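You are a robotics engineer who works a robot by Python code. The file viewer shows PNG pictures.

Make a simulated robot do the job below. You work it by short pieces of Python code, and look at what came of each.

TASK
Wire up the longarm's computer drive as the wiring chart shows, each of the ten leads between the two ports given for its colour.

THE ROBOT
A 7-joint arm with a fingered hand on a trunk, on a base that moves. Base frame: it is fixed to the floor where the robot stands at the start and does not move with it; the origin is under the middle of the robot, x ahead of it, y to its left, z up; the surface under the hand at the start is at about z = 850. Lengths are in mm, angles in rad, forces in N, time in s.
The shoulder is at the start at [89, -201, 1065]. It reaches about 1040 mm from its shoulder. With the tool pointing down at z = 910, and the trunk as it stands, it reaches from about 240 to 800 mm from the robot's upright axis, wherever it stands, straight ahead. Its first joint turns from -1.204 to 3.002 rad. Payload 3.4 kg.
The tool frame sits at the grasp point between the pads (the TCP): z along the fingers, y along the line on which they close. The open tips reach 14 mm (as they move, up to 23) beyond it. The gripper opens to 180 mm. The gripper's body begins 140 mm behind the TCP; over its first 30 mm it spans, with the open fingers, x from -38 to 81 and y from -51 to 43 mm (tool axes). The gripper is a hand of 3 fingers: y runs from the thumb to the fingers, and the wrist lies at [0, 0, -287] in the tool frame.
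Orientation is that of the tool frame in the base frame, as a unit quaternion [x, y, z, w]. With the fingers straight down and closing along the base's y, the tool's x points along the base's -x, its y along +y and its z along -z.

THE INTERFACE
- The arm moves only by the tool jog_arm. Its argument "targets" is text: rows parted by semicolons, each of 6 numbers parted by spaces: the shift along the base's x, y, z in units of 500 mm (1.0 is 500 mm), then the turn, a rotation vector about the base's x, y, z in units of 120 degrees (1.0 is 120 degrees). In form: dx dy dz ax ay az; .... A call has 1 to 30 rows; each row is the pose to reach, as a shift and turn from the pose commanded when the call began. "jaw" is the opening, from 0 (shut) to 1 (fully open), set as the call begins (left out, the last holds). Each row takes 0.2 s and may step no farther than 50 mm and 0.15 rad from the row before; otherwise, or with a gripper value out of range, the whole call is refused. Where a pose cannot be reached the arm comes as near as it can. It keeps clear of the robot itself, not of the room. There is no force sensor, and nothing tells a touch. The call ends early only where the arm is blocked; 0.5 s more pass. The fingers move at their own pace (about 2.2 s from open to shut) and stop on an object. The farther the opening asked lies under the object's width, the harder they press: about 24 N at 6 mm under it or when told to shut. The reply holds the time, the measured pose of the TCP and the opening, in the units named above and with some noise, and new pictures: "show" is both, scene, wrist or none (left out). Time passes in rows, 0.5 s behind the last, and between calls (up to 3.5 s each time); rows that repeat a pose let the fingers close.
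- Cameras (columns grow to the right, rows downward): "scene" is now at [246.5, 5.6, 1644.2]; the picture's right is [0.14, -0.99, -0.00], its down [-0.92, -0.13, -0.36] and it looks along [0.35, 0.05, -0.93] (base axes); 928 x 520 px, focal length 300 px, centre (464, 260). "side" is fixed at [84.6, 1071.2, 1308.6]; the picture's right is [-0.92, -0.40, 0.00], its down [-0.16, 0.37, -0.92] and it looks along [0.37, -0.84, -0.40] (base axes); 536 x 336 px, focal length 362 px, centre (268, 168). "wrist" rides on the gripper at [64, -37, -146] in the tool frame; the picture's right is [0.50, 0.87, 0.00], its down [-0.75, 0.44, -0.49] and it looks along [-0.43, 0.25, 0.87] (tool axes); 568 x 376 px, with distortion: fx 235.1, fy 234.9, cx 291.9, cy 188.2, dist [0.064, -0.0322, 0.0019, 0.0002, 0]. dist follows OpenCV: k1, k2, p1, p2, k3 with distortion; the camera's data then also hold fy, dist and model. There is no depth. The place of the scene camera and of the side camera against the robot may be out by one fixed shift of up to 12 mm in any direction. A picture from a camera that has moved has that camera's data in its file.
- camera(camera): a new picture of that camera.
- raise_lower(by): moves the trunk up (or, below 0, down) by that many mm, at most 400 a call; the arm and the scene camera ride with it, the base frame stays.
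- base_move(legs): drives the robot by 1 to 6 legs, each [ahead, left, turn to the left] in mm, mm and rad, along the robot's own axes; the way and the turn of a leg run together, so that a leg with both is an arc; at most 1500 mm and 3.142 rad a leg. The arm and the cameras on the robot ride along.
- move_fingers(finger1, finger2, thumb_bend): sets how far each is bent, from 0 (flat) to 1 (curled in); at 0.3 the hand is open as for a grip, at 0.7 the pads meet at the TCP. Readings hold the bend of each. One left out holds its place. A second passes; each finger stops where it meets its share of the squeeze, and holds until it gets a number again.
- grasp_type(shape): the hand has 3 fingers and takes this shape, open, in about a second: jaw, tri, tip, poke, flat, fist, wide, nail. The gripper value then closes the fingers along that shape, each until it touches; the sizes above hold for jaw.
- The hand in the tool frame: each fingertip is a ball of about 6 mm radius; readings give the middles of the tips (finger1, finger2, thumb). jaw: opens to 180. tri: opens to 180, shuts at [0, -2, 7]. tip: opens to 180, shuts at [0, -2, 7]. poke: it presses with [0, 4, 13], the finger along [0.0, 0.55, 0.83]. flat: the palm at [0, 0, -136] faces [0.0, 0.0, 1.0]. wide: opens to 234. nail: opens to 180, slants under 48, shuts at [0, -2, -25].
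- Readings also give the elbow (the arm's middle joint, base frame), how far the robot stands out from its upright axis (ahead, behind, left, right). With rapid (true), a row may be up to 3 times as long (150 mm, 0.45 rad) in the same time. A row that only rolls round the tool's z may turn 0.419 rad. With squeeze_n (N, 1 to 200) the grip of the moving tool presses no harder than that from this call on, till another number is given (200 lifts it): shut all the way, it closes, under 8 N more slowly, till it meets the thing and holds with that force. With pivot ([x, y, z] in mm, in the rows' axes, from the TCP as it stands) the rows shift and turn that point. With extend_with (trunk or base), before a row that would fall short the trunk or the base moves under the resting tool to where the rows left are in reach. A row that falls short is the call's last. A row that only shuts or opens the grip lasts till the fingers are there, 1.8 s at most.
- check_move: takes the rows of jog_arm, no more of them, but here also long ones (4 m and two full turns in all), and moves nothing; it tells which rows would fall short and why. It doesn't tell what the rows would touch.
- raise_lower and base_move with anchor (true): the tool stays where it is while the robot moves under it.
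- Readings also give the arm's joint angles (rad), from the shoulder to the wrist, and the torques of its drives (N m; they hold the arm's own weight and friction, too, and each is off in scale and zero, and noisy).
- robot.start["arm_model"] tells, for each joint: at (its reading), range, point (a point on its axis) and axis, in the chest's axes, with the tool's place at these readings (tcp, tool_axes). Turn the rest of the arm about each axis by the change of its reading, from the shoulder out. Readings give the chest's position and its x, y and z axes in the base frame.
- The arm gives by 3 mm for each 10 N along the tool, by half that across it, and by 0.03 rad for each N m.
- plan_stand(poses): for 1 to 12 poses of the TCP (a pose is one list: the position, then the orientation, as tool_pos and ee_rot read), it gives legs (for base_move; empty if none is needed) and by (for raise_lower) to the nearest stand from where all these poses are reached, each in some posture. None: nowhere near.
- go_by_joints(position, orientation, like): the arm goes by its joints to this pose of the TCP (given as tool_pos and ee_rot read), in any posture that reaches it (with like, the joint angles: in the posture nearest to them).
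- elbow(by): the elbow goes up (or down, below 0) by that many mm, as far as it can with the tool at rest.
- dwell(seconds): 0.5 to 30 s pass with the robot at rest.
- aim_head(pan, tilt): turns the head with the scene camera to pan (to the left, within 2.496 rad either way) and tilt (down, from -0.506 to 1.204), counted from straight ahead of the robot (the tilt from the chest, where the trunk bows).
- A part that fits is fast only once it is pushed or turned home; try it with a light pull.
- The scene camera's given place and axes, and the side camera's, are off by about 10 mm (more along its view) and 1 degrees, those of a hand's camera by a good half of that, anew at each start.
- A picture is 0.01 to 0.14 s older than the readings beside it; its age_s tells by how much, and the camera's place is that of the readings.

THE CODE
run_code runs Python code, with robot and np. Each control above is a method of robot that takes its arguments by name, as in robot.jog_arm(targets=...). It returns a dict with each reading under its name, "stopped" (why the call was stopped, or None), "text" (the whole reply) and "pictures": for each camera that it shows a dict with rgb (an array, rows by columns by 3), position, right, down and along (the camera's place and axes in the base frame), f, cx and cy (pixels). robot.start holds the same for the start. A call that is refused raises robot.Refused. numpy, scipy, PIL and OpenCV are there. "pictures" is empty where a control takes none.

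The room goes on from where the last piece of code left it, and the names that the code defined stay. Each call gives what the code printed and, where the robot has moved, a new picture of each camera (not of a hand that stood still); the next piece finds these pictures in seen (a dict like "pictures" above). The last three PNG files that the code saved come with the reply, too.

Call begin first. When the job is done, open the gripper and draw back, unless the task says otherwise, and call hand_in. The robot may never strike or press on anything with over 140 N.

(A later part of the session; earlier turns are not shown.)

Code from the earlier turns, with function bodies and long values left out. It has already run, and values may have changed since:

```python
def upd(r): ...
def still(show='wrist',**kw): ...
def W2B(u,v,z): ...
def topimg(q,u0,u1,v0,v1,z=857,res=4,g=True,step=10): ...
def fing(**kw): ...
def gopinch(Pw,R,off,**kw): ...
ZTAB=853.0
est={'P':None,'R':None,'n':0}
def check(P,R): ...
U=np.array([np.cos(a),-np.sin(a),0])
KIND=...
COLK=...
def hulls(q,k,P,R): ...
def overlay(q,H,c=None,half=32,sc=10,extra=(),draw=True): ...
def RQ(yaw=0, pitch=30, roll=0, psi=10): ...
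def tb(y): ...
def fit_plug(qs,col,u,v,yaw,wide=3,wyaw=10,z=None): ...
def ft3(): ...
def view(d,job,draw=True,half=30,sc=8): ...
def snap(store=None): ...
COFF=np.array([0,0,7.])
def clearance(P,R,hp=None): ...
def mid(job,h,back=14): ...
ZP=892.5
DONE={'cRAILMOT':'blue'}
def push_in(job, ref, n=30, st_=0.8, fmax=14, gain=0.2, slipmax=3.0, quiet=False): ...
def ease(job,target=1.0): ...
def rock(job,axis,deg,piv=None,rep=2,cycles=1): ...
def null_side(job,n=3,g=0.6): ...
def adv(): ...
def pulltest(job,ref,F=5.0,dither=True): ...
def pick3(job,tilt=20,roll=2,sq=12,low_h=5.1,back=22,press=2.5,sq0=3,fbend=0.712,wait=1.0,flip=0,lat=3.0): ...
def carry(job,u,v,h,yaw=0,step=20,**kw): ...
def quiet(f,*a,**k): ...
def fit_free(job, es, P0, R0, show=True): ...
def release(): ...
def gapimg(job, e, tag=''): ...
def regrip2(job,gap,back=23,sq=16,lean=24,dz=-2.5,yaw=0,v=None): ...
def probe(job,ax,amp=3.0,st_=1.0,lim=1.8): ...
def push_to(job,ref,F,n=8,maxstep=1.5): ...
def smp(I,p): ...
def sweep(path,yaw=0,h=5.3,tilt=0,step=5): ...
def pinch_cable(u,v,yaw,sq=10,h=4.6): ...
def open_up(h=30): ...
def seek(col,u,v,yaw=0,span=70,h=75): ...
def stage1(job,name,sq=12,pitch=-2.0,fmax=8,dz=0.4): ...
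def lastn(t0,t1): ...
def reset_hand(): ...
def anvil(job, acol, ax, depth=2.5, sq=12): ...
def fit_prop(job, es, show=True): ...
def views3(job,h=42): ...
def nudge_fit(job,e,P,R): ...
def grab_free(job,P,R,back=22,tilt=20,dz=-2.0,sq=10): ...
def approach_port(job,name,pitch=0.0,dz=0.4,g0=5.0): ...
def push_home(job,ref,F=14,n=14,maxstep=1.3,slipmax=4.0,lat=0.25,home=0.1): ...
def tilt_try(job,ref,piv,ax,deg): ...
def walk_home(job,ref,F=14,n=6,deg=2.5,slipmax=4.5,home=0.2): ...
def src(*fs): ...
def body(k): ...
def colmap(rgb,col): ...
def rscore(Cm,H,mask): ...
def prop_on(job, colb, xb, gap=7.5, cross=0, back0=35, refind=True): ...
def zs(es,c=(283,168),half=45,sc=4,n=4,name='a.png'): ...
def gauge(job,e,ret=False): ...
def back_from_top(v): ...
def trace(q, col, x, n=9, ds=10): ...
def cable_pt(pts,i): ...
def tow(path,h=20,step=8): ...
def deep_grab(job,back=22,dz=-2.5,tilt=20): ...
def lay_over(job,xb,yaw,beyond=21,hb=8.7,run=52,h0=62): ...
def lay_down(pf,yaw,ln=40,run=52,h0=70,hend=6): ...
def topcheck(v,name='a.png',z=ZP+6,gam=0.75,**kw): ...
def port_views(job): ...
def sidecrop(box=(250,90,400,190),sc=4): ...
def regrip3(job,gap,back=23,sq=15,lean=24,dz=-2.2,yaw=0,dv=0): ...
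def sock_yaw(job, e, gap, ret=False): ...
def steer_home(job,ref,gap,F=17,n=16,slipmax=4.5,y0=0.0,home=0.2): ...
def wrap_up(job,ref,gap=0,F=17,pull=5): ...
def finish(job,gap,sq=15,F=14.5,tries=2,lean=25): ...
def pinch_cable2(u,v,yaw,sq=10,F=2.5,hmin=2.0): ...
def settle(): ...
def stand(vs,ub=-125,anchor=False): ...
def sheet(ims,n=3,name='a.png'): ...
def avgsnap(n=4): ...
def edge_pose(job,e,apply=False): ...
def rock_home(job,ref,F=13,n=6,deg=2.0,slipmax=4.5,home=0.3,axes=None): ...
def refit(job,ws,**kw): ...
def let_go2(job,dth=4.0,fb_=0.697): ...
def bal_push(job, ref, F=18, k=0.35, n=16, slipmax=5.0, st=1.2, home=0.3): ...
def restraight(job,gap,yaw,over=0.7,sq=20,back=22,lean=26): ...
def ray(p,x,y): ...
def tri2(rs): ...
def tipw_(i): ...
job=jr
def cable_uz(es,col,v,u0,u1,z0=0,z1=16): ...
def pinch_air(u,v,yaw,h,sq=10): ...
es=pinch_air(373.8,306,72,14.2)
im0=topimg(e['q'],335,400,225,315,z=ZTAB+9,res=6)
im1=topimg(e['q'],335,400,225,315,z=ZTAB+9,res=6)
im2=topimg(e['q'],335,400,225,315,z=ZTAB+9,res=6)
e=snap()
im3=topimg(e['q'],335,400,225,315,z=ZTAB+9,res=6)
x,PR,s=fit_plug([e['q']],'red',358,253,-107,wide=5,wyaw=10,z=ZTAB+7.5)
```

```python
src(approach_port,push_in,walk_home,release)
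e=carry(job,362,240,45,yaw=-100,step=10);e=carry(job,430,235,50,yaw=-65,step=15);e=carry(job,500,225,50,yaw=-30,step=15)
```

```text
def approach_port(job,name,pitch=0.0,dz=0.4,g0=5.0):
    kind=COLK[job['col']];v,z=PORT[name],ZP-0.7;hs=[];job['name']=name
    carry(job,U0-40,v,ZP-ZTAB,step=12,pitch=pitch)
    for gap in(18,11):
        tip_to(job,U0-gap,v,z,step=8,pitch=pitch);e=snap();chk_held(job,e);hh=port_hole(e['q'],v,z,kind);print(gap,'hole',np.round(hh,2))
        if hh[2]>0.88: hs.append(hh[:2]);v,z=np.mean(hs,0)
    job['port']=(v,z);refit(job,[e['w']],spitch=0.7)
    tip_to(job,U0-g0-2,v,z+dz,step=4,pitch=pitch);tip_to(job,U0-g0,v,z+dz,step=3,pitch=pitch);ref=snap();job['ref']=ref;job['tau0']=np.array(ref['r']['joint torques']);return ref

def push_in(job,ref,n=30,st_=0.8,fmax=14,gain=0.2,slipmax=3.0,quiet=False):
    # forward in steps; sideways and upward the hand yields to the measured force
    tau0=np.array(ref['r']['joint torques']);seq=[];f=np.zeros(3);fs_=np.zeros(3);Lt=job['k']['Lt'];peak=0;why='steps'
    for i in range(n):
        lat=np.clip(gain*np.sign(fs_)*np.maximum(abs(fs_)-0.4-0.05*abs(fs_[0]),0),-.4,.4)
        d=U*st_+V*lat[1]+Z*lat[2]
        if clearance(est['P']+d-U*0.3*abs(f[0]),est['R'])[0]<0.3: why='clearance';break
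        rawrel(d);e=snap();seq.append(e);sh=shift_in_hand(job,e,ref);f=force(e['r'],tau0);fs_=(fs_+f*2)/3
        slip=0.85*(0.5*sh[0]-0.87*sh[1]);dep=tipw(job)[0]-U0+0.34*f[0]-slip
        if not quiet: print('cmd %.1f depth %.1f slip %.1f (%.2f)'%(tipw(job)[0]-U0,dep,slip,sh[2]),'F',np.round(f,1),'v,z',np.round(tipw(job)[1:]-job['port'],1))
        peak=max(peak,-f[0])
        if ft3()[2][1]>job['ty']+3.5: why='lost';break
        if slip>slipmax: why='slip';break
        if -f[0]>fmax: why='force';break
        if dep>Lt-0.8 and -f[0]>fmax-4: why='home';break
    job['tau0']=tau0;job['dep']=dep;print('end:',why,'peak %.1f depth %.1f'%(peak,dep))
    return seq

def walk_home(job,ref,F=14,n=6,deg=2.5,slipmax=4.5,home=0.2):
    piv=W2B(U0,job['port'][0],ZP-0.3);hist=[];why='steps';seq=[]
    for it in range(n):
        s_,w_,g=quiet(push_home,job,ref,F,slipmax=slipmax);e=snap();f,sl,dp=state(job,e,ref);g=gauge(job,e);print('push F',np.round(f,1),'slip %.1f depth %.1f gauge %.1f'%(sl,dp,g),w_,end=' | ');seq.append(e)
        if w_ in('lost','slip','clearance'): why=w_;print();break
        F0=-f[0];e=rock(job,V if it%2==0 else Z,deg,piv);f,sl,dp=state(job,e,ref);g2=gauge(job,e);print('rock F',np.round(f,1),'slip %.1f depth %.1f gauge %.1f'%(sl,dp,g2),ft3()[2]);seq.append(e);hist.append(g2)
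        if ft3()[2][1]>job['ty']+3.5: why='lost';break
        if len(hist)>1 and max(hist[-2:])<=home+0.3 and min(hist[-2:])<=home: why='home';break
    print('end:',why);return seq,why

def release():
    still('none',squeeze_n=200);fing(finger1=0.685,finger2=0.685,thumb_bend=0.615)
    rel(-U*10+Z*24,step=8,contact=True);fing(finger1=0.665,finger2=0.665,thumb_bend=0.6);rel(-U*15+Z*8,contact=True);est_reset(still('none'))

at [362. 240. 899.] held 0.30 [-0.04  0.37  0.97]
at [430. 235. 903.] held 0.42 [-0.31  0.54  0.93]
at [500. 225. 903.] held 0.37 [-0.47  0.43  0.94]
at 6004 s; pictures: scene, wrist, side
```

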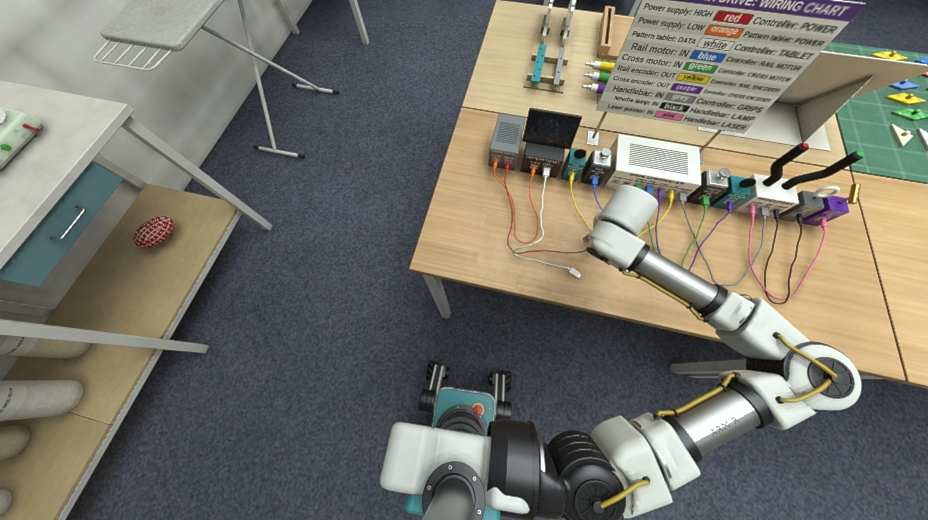

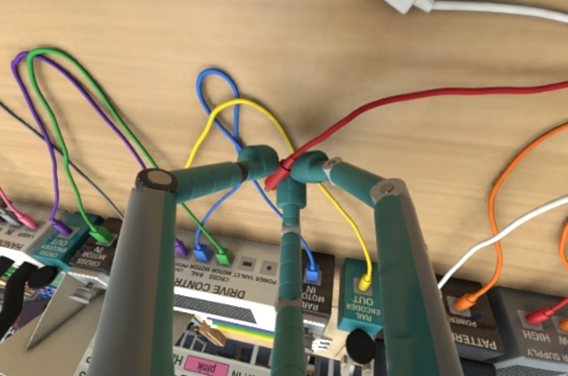

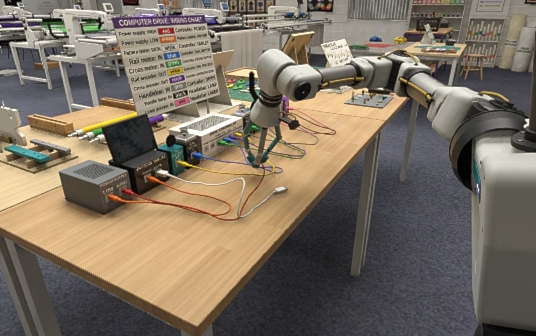

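```python
stand(190,ub=-125,anchor=True)
e=carry(job,560,215,45,yaw=-10,step=12);e=carry(job,610,211,42,yaw=0,step=12)
```

```text
base at [-84.1, 397.1, 0.006] tool [475. 245. 907.]
at [559. 215. 899.] held 0.41 [-0.37  0.12  0.93]
at [610. 211. 895.] held 0.45 [-0.53  0.17  0.92]
at 6018 s; pictures: scene, wrist, side
```

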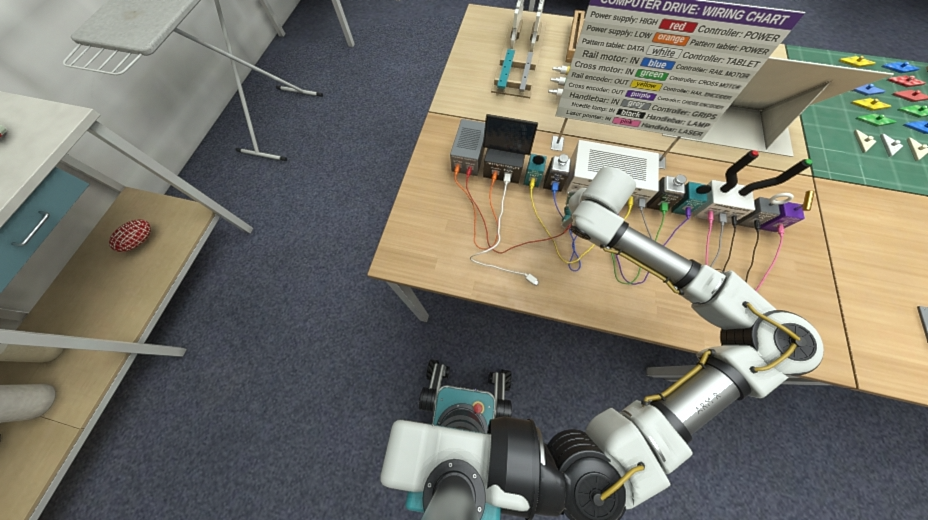

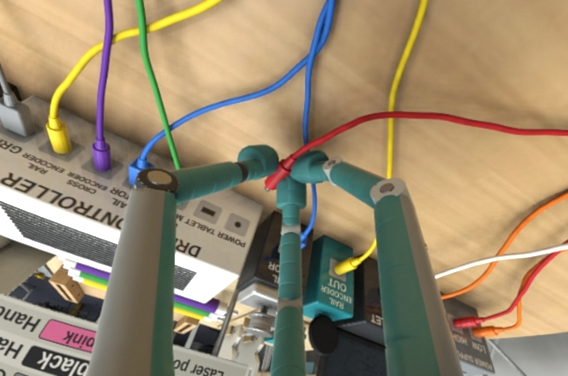

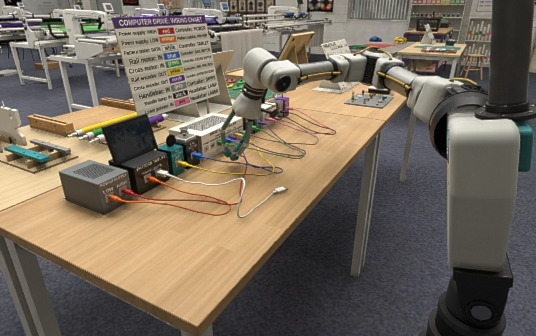

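```python
ref=approach_port(job,'cPOWER',pitch=-2,g0=5.5);print(job['port'],clearance(est['P']+U*14,est['R']));sheet([view(ref,job)],1)
```

```text
at [646. 211. 892.] held 0.49 [-0.64  0.13  0.92]
18 hole [210.66 892.32   0.98]
11 hole [210.55 891.88   0.98]
hand fit: shift [ 0.14 -0.34  0.16] yaw,pitch,roll [-0.04 -0.8   0.  ] score 5.96 0.46
in hand [-19.67  -7.18  12.73] [-0.93 -0.03  0.37] tips on plug [[-24.1, 9.5, -3.3], [-17.0, 9.0, -0.8], [-20.3, -10.5, -1.0]]
(np.float64(210.6025822149714), np.float64(892.1014247193932)) (0.4066498764572639, 31.906782885490657)
at 6023 s; pictures: scene, wrist, side, a.png
```

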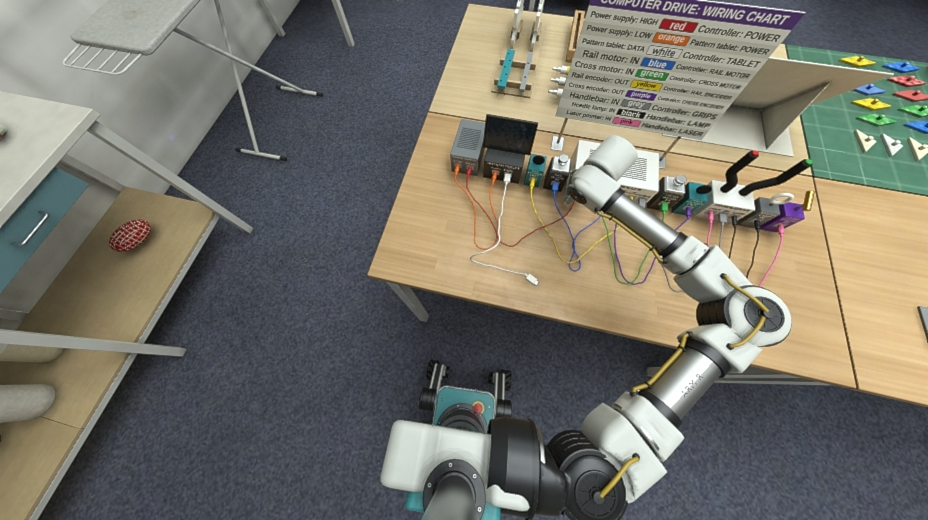

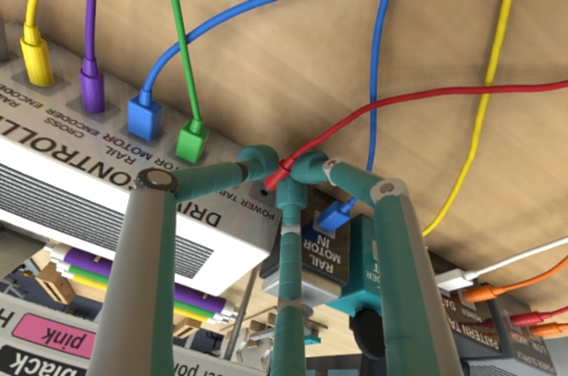

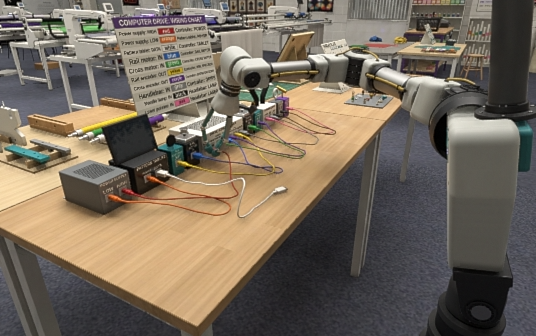

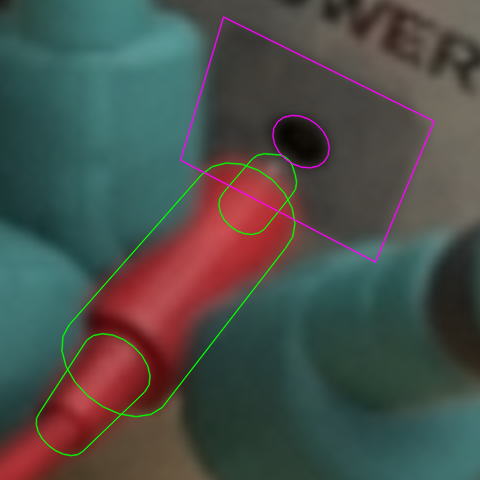

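```python
seq=push_in(job,ref,n=26,st_=.9,fmax=8,gain=.15,slipmax=2);print('gauge',gauge(job,seq[-1]));sheet([view(seq[-1],job),gauge(job,seq[-1],True)[1]],2)
```

```text
cmd -4.5 depth -4.4 slip 0.0 (1.00) F [ 0.3 -0.  -0.4] v,z [-0.   0.2]
cmd -3.6 depth -3.6 slip 0.0 (1.00) F [-0.1 -0.   0.1] v,z [-0.   0.2]
cmd -2.7 depth -2.5 slip 0.0 (1.00) F [ 0.4  0.  -0.3] v,z [-0.   0.2]
cmd -1.8 depth -1.8 slip 0.1 (1.00) F [ 0.1  0.1 -0.1] v,z [-0.   0.2]
cmd -0.9 depth -1.0 slip 0.2 (1.00) F [ 0.2 -0.1 -0.2] v,z [-0.   0.2]
cmd 0.0 depth -0.4 slip 0.2 (1.00) F [-0.6 -0.2 -0.5] v,z [-0.   0.2]
cmd 0.9 depth -0.1 slip 0.4 (0.99) F [-2.  -0.2  0.4] v,z [-0.   0.2]
cmd 1.8 depth 0.9 slip 0.5 (0.99) F [-1.3 -0.2 -0.7] v,z [-0.   0.2]
cmd 2.7 depth 0.7 slip 0.7 (0.99) F [-3.8  0.   0.2] v,z [-0.   0.2]
cmd 3.6 depth 1.0 slip 0.9 (0.99) F [-5.1 -0.1  0.2] v,z [-0.   0.2]
cmd 4.5 depth 1.2 slip 1.0 (0.99) F [-6.9 -0.2  0.9] v,z [-0.   0.2]
cmd 5.4 depth 1.9 slip 1.3 (0.98) F [-6.7  0.   0.5] v,z [-0.   0.2]
cmd 6.3 depth 2.4 slip 1.4 (0.98) F [-7.6 -0.1  0.1] v,z [-0.   0.2]
cmd 7.2 depth 2.6 slip 1.6 (0.98) F [-8.7 -0.4  0.5] v,z [-0.   0.2]
end: force peak 8.7 depth 2.6
gauge 4.2
at 6035 s; pictures: scene, wrist, side, a.png
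```

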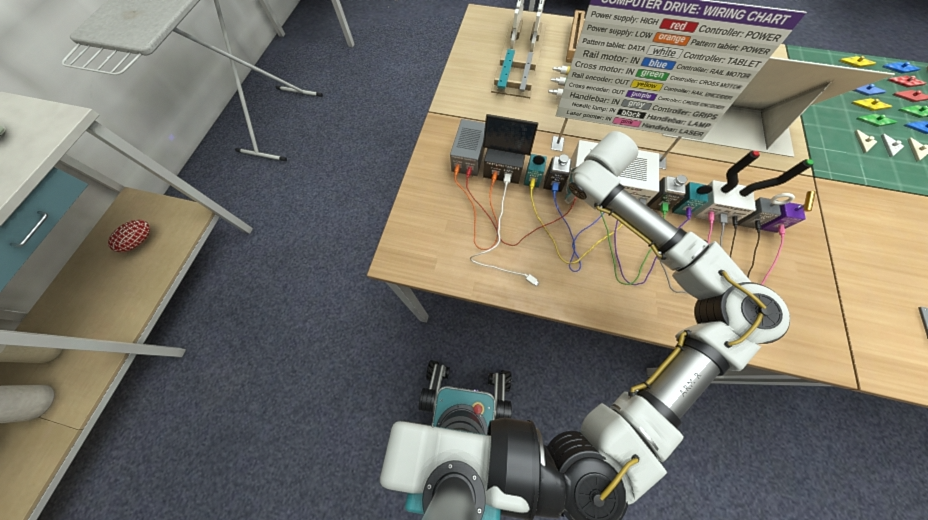

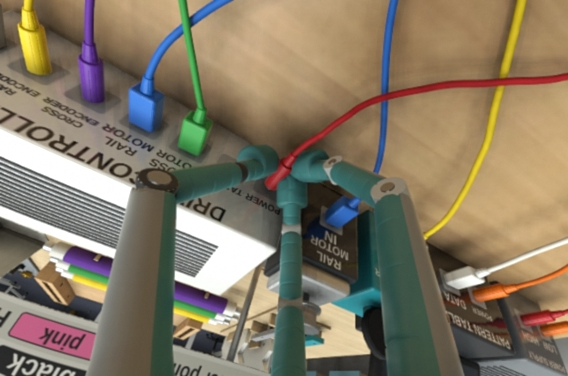

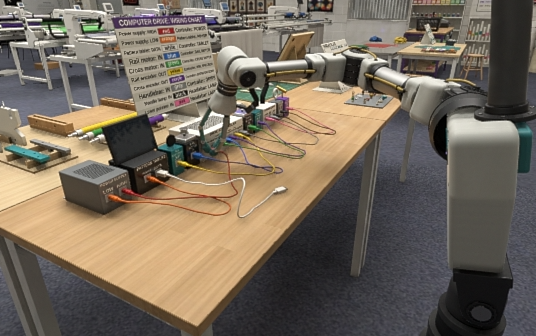

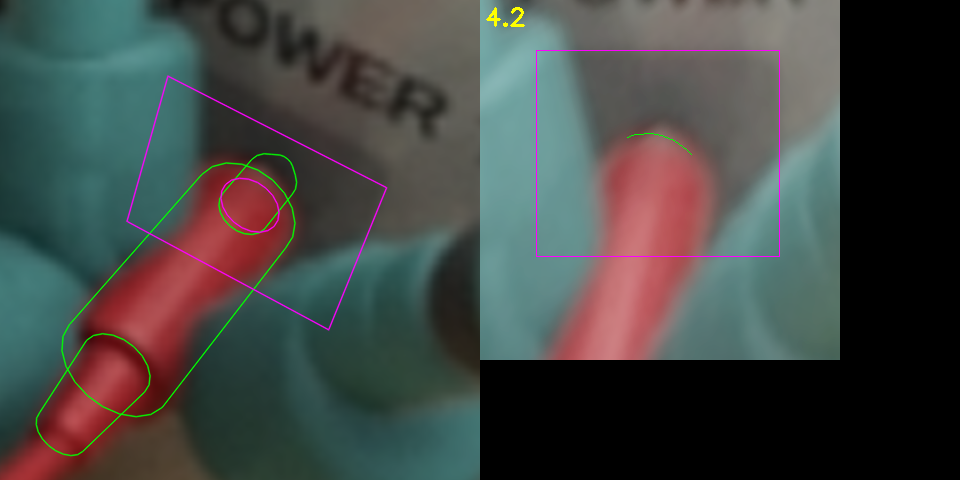

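```python
print(ease(job,1.5));still('none',jaw=0,squeeze_n=13.5);upd(robot.dwell(seconds=0.5));print(null_side(job));job['ty']=ft3()[2][1];ref=snap();job['ref']=ref;print(ft3(),gauge(job,ref))
seq,why=walk_home(job,ref,F=13,n=5);print(clearance(est['P'],est['R']));sheet([view(seq[-1],job),gauge(job,seq[-1],True)[1]],2)
```

```text
[-1.8  -0.68  0.55]
[-0.2  0.1  0.3]
[[3.4, 2.2, 7.2], [-2.8, 2.6, 6.6], [-0.1, -17.0, 6.1]] 4.4
push F [-12.1  -0.7   0.5] slip 2.8 depth 4.2 gauge 3.9 force | rock F [-10.7  -0.8   0.8] slip 2.7 depth 4.8 gauge 2.4 [-0.1, -17.0, 6.1]
push F [-12.7   0.2   0.8] slip 3.3 depth 5.6 gauge 2.4 force | rock F [-10.8   1.1   0.7] slip 3.3 depth 6.3 gauge 1.7 [0.1, -18.3, 7.1]
push F [-10.4   1.    0.3] slip 3.5 depth 6.3 gauge 2.0 clearance | 
end: clearance
(-2.1432395434154063, 28.748405864474762)
at 6051 s; pictures: scene, wrist, side, a.png
```

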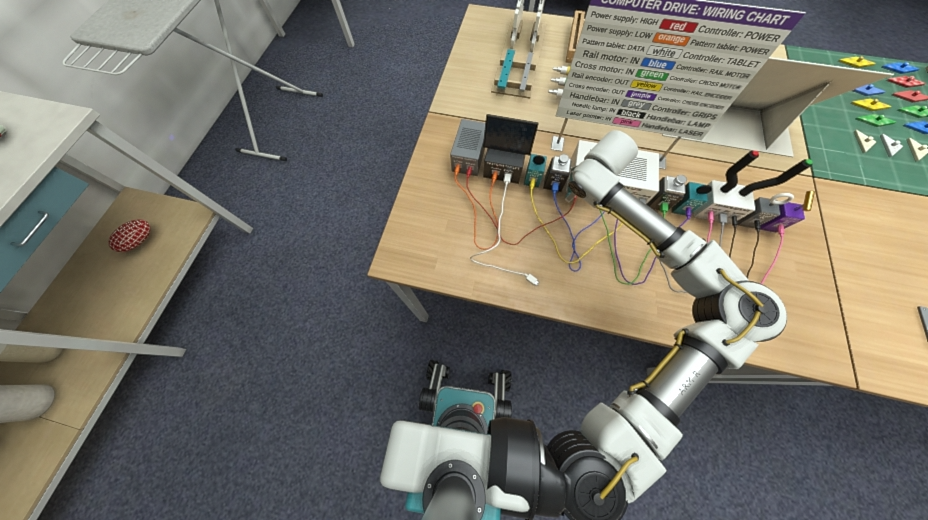

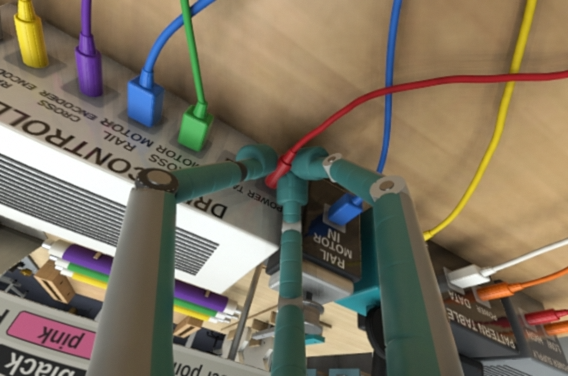

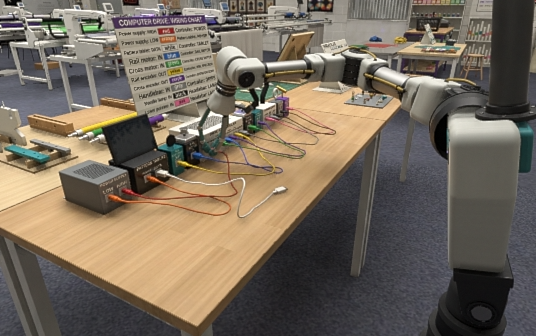

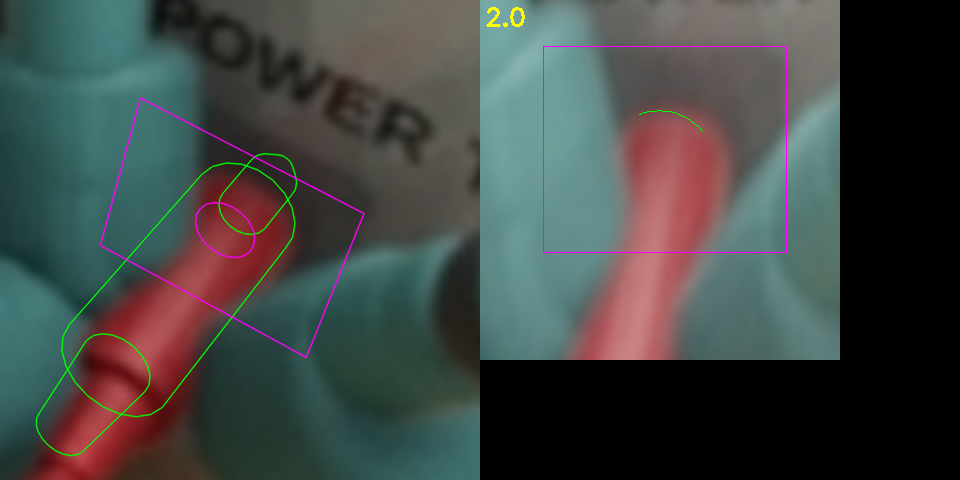

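```python
print(ease(job,0.3));print(null_side(job));release();im=topcheck(211,z=ZP,w=45,res=12);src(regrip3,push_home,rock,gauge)
```

```text
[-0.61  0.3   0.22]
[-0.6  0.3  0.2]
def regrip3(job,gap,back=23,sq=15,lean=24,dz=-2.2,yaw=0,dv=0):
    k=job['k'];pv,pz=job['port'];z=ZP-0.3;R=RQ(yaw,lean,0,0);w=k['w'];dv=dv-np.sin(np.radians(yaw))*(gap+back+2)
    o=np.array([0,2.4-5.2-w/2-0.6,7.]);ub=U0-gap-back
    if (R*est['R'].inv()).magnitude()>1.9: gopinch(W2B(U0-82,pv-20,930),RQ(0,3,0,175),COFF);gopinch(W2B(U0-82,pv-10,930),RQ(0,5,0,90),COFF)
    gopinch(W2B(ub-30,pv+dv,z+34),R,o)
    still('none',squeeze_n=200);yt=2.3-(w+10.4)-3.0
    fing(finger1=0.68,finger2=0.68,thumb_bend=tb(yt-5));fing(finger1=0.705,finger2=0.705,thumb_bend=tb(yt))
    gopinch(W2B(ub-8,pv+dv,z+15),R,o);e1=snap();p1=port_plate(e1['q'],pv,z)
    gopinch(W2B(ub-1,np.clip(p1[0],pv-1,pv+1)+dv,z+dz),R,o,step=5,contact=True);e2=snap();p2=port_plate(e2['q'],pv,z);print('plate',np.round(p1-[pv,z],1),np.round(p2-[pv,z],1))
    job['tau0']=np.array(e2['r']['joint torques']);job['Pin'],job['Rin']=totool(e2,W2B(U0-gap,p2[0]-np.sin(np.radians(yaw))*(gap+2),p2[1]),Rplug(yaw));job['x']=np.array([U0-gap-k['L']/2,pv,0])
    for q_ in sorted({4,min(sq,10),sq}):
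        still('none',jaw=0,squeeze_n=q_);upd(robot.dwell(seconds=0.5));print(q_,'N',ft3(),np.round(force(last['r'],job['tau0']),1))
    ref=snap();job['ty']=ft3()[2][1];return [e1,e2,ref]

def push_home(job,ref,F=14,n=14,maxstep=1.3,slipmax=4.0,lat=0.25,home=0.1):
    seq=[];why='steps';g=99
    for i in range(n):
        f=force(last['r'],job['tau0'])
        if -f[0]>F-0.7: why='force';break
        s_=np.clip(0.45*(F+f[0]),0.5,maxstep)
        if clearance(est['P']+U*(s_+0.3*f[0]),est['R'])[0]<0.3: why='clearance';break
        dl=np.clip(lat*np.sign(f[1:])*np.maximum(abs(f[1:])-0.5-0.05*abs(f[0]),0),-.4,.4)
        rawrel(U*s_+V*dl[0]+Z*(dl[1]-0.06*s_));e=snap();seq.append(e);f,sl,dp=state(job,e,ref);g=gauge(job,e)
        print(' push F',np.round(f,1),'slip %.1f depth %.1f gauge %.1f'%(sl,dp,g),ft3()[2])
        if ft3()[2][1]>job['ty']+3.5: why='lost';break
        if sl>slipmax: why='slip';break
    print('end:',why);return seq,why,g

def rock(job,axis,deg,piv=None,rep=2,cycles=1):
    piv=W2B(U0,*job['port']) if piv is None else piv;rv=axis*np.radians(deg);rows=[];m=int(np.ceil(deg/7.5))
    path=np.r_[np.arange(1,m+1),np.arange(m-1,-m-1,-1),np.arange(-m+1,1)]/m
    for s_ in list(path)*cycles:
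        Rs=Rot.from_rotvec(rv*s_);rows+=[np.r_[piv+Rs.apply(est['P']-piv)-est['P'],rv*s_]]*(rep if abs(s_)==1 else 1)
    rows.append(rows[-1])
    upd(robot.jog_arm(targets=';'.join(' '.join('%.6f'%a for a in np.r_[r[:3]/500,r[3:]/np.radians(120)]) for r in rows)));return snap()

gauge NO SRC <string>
at 6066 s; pictures: scene, wrist, side, a.png
```

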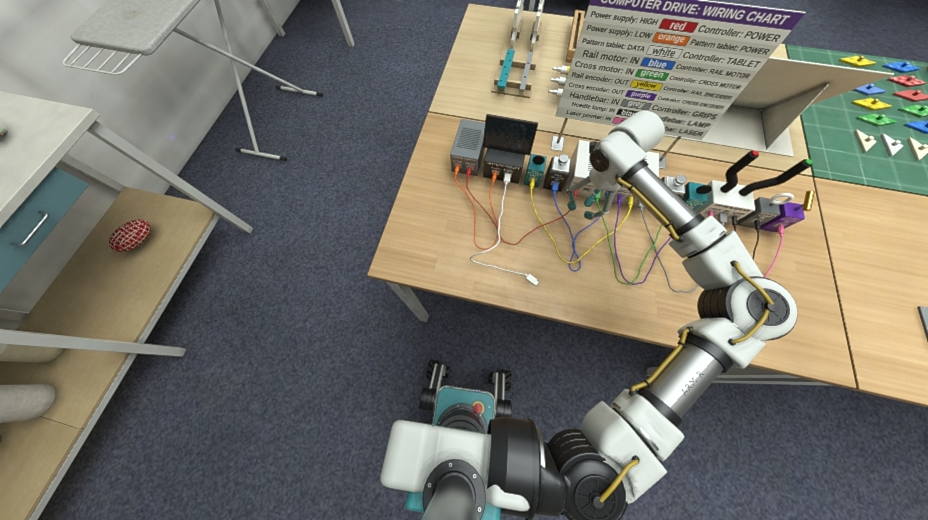

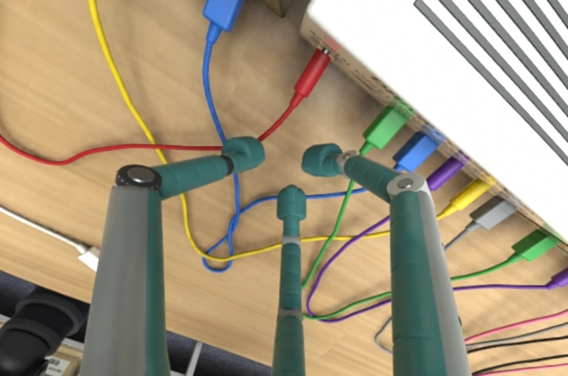

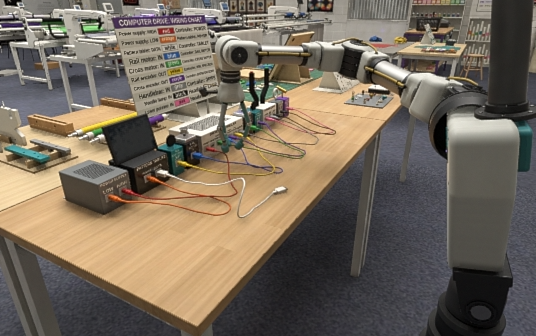

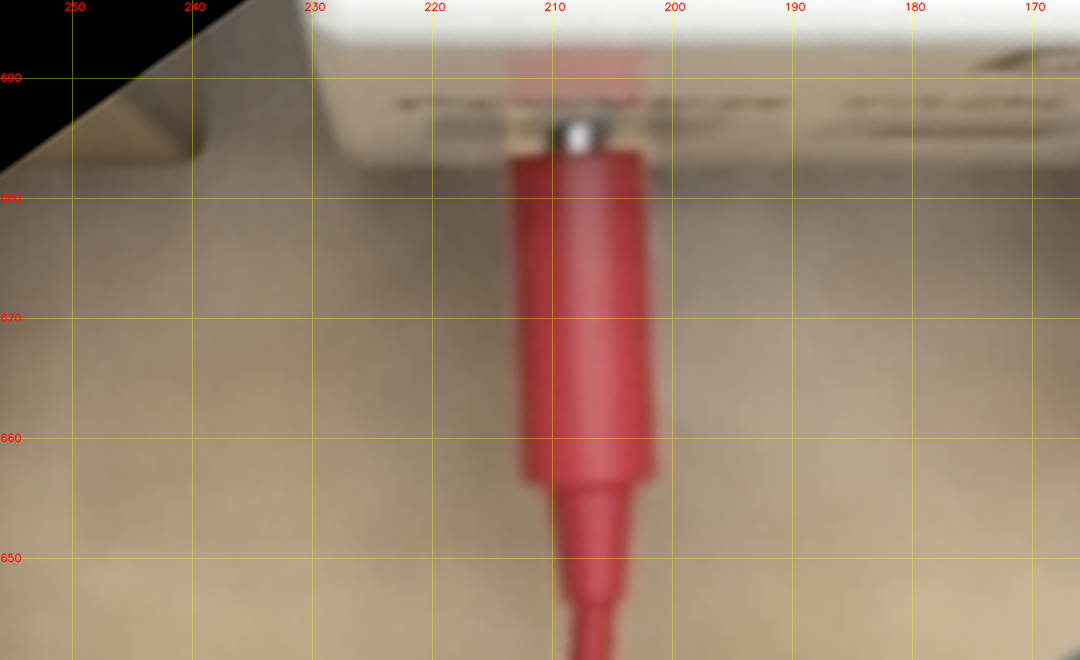

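```python
g=regrip3(job,2.2,back=22.5,sq=13.5,lean=26,dz=-2.2,yaw=2);print(null_side(job));ref=snap();job['ref']=ref;job['ty']=ft3()[2][1]
print('gauge',gauge(job,ref),'clear',clearance(est['P'],est['R']));sheet([view(x,job) for x in (g[1],g[2],ref)],3)
```

```text
plate [-0.3 -0.4] [ 0.2 -0.6]
4 N [[5.2, 1.9, 8.2], [-4.6, 1.8, 7.8], [-0.3, -17.7, 7.2]] [ 0.  -0.2 -0.1]
10 N [[3.7, 1.9, 8.1], [-3.3, 2.1, 8.6], [0.3, -16.9, 6.9]] [-0.1 -0.5  0.1]
13.5 N [[3.7, 1.9, 8.1], [-3.3, 2.1, 8.6], [0.3, -16.9, 6.9]] [ 0.6 -0.5 -0.3]
[ 0.4 -0.5 -0. ]
gauge 1.9 clear (11.273504319320123, 29.089353305951363)
at 6083 s; pictures: scene, wrist, side, a.png
```

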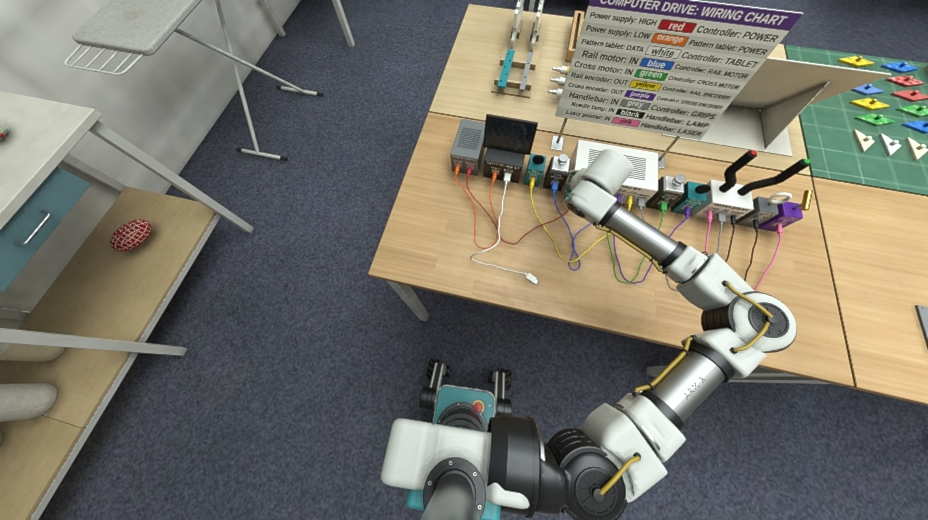

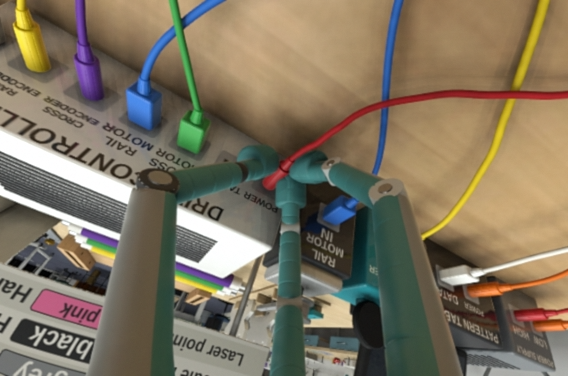

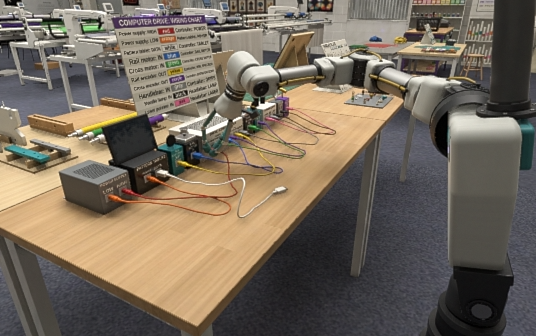

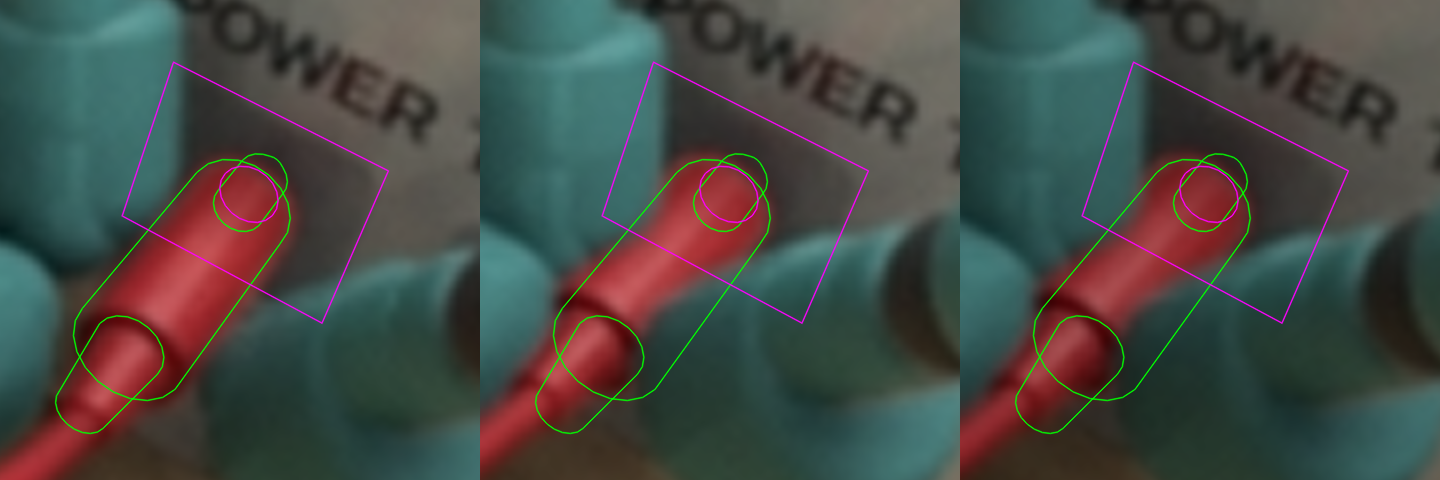

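```python
seq,why=walk_home(job,ref,F=13,n=4);print(clearance(est['P'],est['R']));sheet([view(seq[-1],job),gauge(job,seq[-1],True)[1]],2)
```

```text
push F [-13.6  -0.3   1.5] slip 2.1 depth 9.3 gauge -0.6 force | rock F [-12.4  -0.9   2.4] slip 2.1 depth 9.6 gauge -0.6 [-0.1, -16.9, 6.4]
push F [-12.2  -1.    2.3] slip 2.1 depth 9.7 gauge -0.9 force | rock F [-11.6  -1.4   2. ] slip 2.4 depth 9.7 gauge -0.7 [-0.1, -16.9, 6.4]
end: home
(2.6988742783790496, 29.059398246739192)
at 6094 s; pictures: scene, wrist, side, a.png
```

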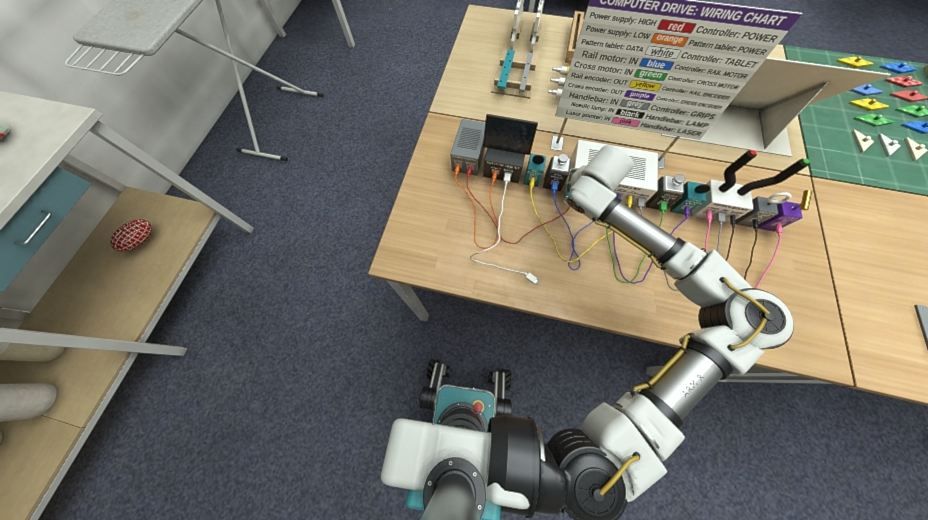

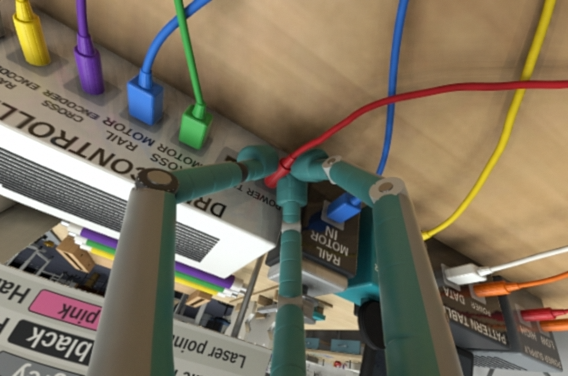

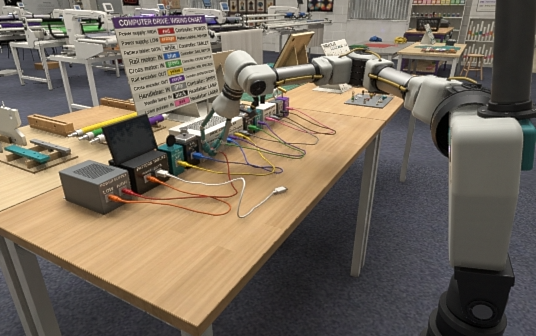

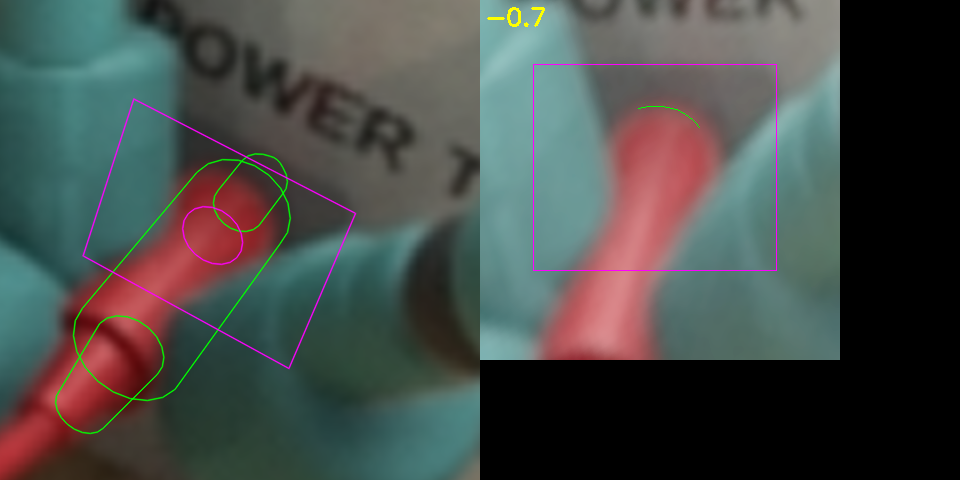

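```python
print(ease(job,0));print(null_side(job));e=pulltest(job,ref,4.5,dither=False);print('gauge',gauge(job,snap()))
s_,w_,g=quiet(push_home,job,ref,10);print(w_,g);print(ease(job,0.3));print(null_side(job));release();DONE['cPOWER']='red';im=topcheck(211,z=ZP,w=45,res=12)
```

```text
[ 2.32 -1.91  0.87]
[ 3.4 -0.  -0.2]
pull (N, moved mm): [(3.3, -0.4), (5.9, 0.3)]
gauge -0.4
force -0.8
[0.32 0.59 0.65]
[ 0.2 -0.1  1. ]
at 6119 s; pictures: scene, wrist, side, a.png
```

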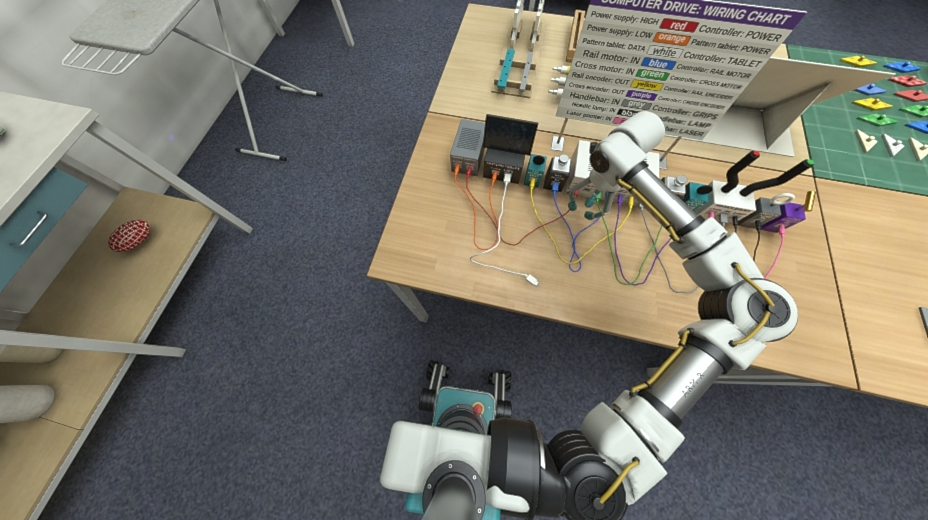

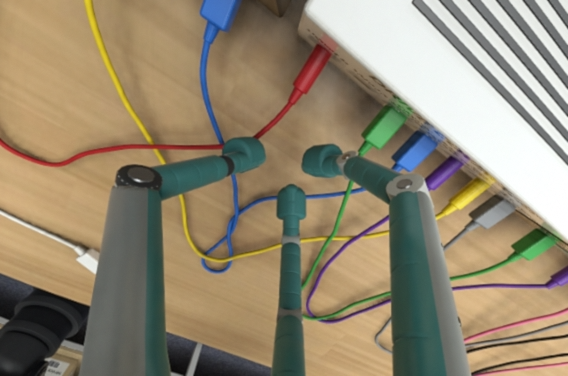

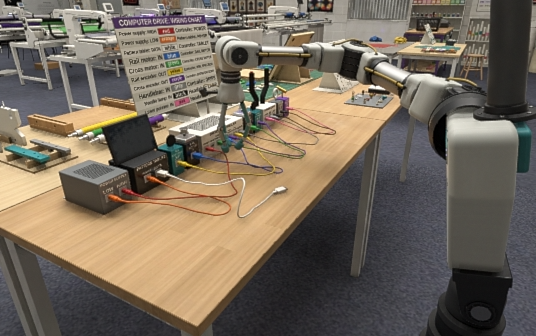

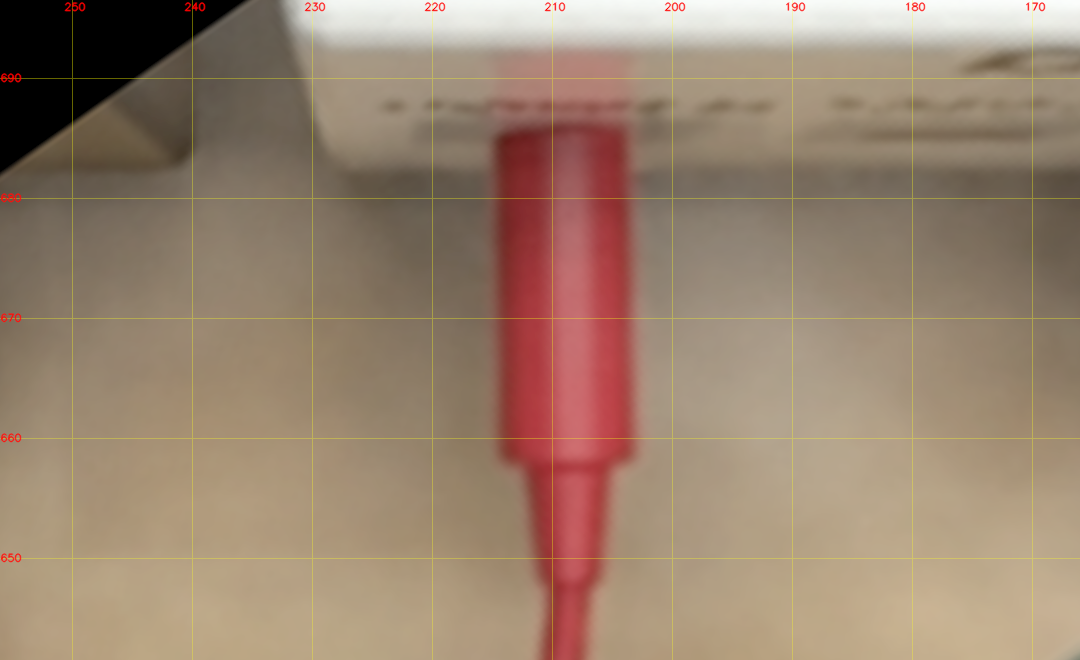

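```python
back_from_top(211)
job=dict(col='white',k=KIND[COLK['white']],x=np.array([372,290,-116.]))
gopinch(W2B(420,270,ZTAB+90),RQ(-50,8,0,0),COFF,step=30)
gopinch(mid(job,55,14),RQ(-116,10,0,0),np.array([-3,-6,7.]),step=30);e=snap()
x,PR,s=fit_plug([e['q']],'white',*job['x'],wide=16,wyaw=30);print('white',np.round(x,1),s);job['x']=x
sheet([overlay(e['q'],hulls(e['q'],job['k'],*PR),half=45,sc=6)],1);print(check(mid(job,5,20),RQ(x[2],20,1,0)))
```

```text
white [ 373.4  290.8 -117.2] 0.7562419161533188
every row is in reach
fingertips at the last pose, as now bent (base frame): [[415.0, 263.0, 846.0], [401.0, 244.0, 856.0], [377.0, 273.0, 851.0]]
at 6131 s; pictures: scene, wrist, side, a.png
```

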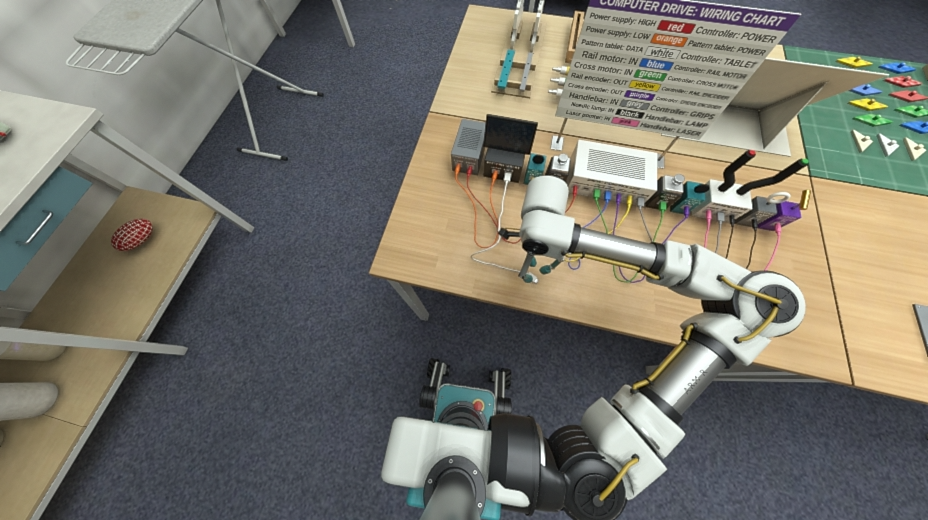

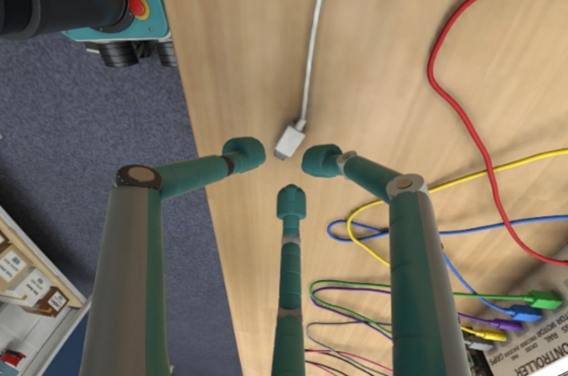

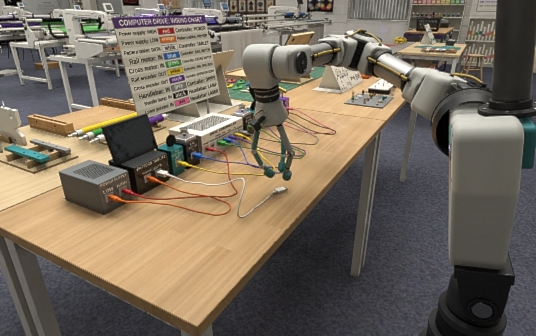

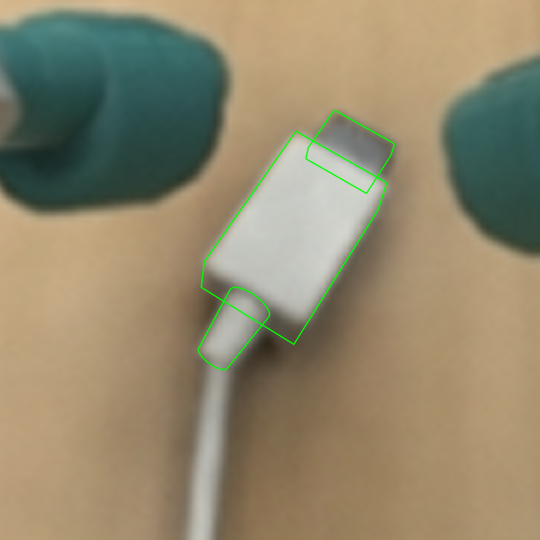

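```python
ds=pick3(job,tilt=20,roll=1,sq=14,back=20.5,press=2.5,sq0=3,low_h=4.5,fbend=0.708);job['ty']=ft3()[2][1]
sheet([view(d,job) for d in (ds[0],ds[1],ds[-2],ds[-1])],4)
```

```text
preset [[5.5, 3.8, 6.7], [-5.5, 4.0, 7.0], [0.5, -29.0, 6.5]]
fit [ 373.41  291.67 -117.05] 0.64
fit [ 374.19  290.75 -117.32] 0.58
fit [ 373.56  290.8  -118.2 ] 0.61
shut [[2.9, 1.8, 6.7], [-5.9, 2.6, 8.1], [0.0, -26.0, 7.2]] 17.3
hand fit: shift [-0.15  0.6   0.02] yaw,pitch,roll [-0.68 -0.05  0.02] score 8.58 0.53
[[-24.6, 12.6, 0.4], [-15.9, 13.7, 2.1], [-20.9, -15.1, 0.4]]
pressed [[2.9, 1.8, 6.7], [-5.9, 2.6, 8.1], [0.0, -26.0, 7.2]] [-0.91 -1.15  2.22] [-0.34  0.57  1.  ]
squeezed [[3.0, 1.0, 6.3], [-5.4, 0.8, 6.4], [0.3, -23.9, 5.3]] [-2.3   0.28  0.66] [0.07 1.24 0.96]
lifted [[3.3, 0.8, 6.4], [-6.0, 1.3, 7.9], [0.2, -24.2, 5.3]] [0.12 0.82 0.96]
hand fit: shift [ 0.1   0.5  -0.08] yaw,pitch,roll [-0.39  0.09  0.06] score 8.80 0.52
in hand [-20.2  -11.45  14.82] [-0.94 -0.04  0.34] tips on plug [[-25.4, 11.3, 0.1], [-16.2, 12.1, 1.9], [-21.4, -14.8, 1.4]]
at 6146 s; pictures: scene, wrist, side, a.png
```

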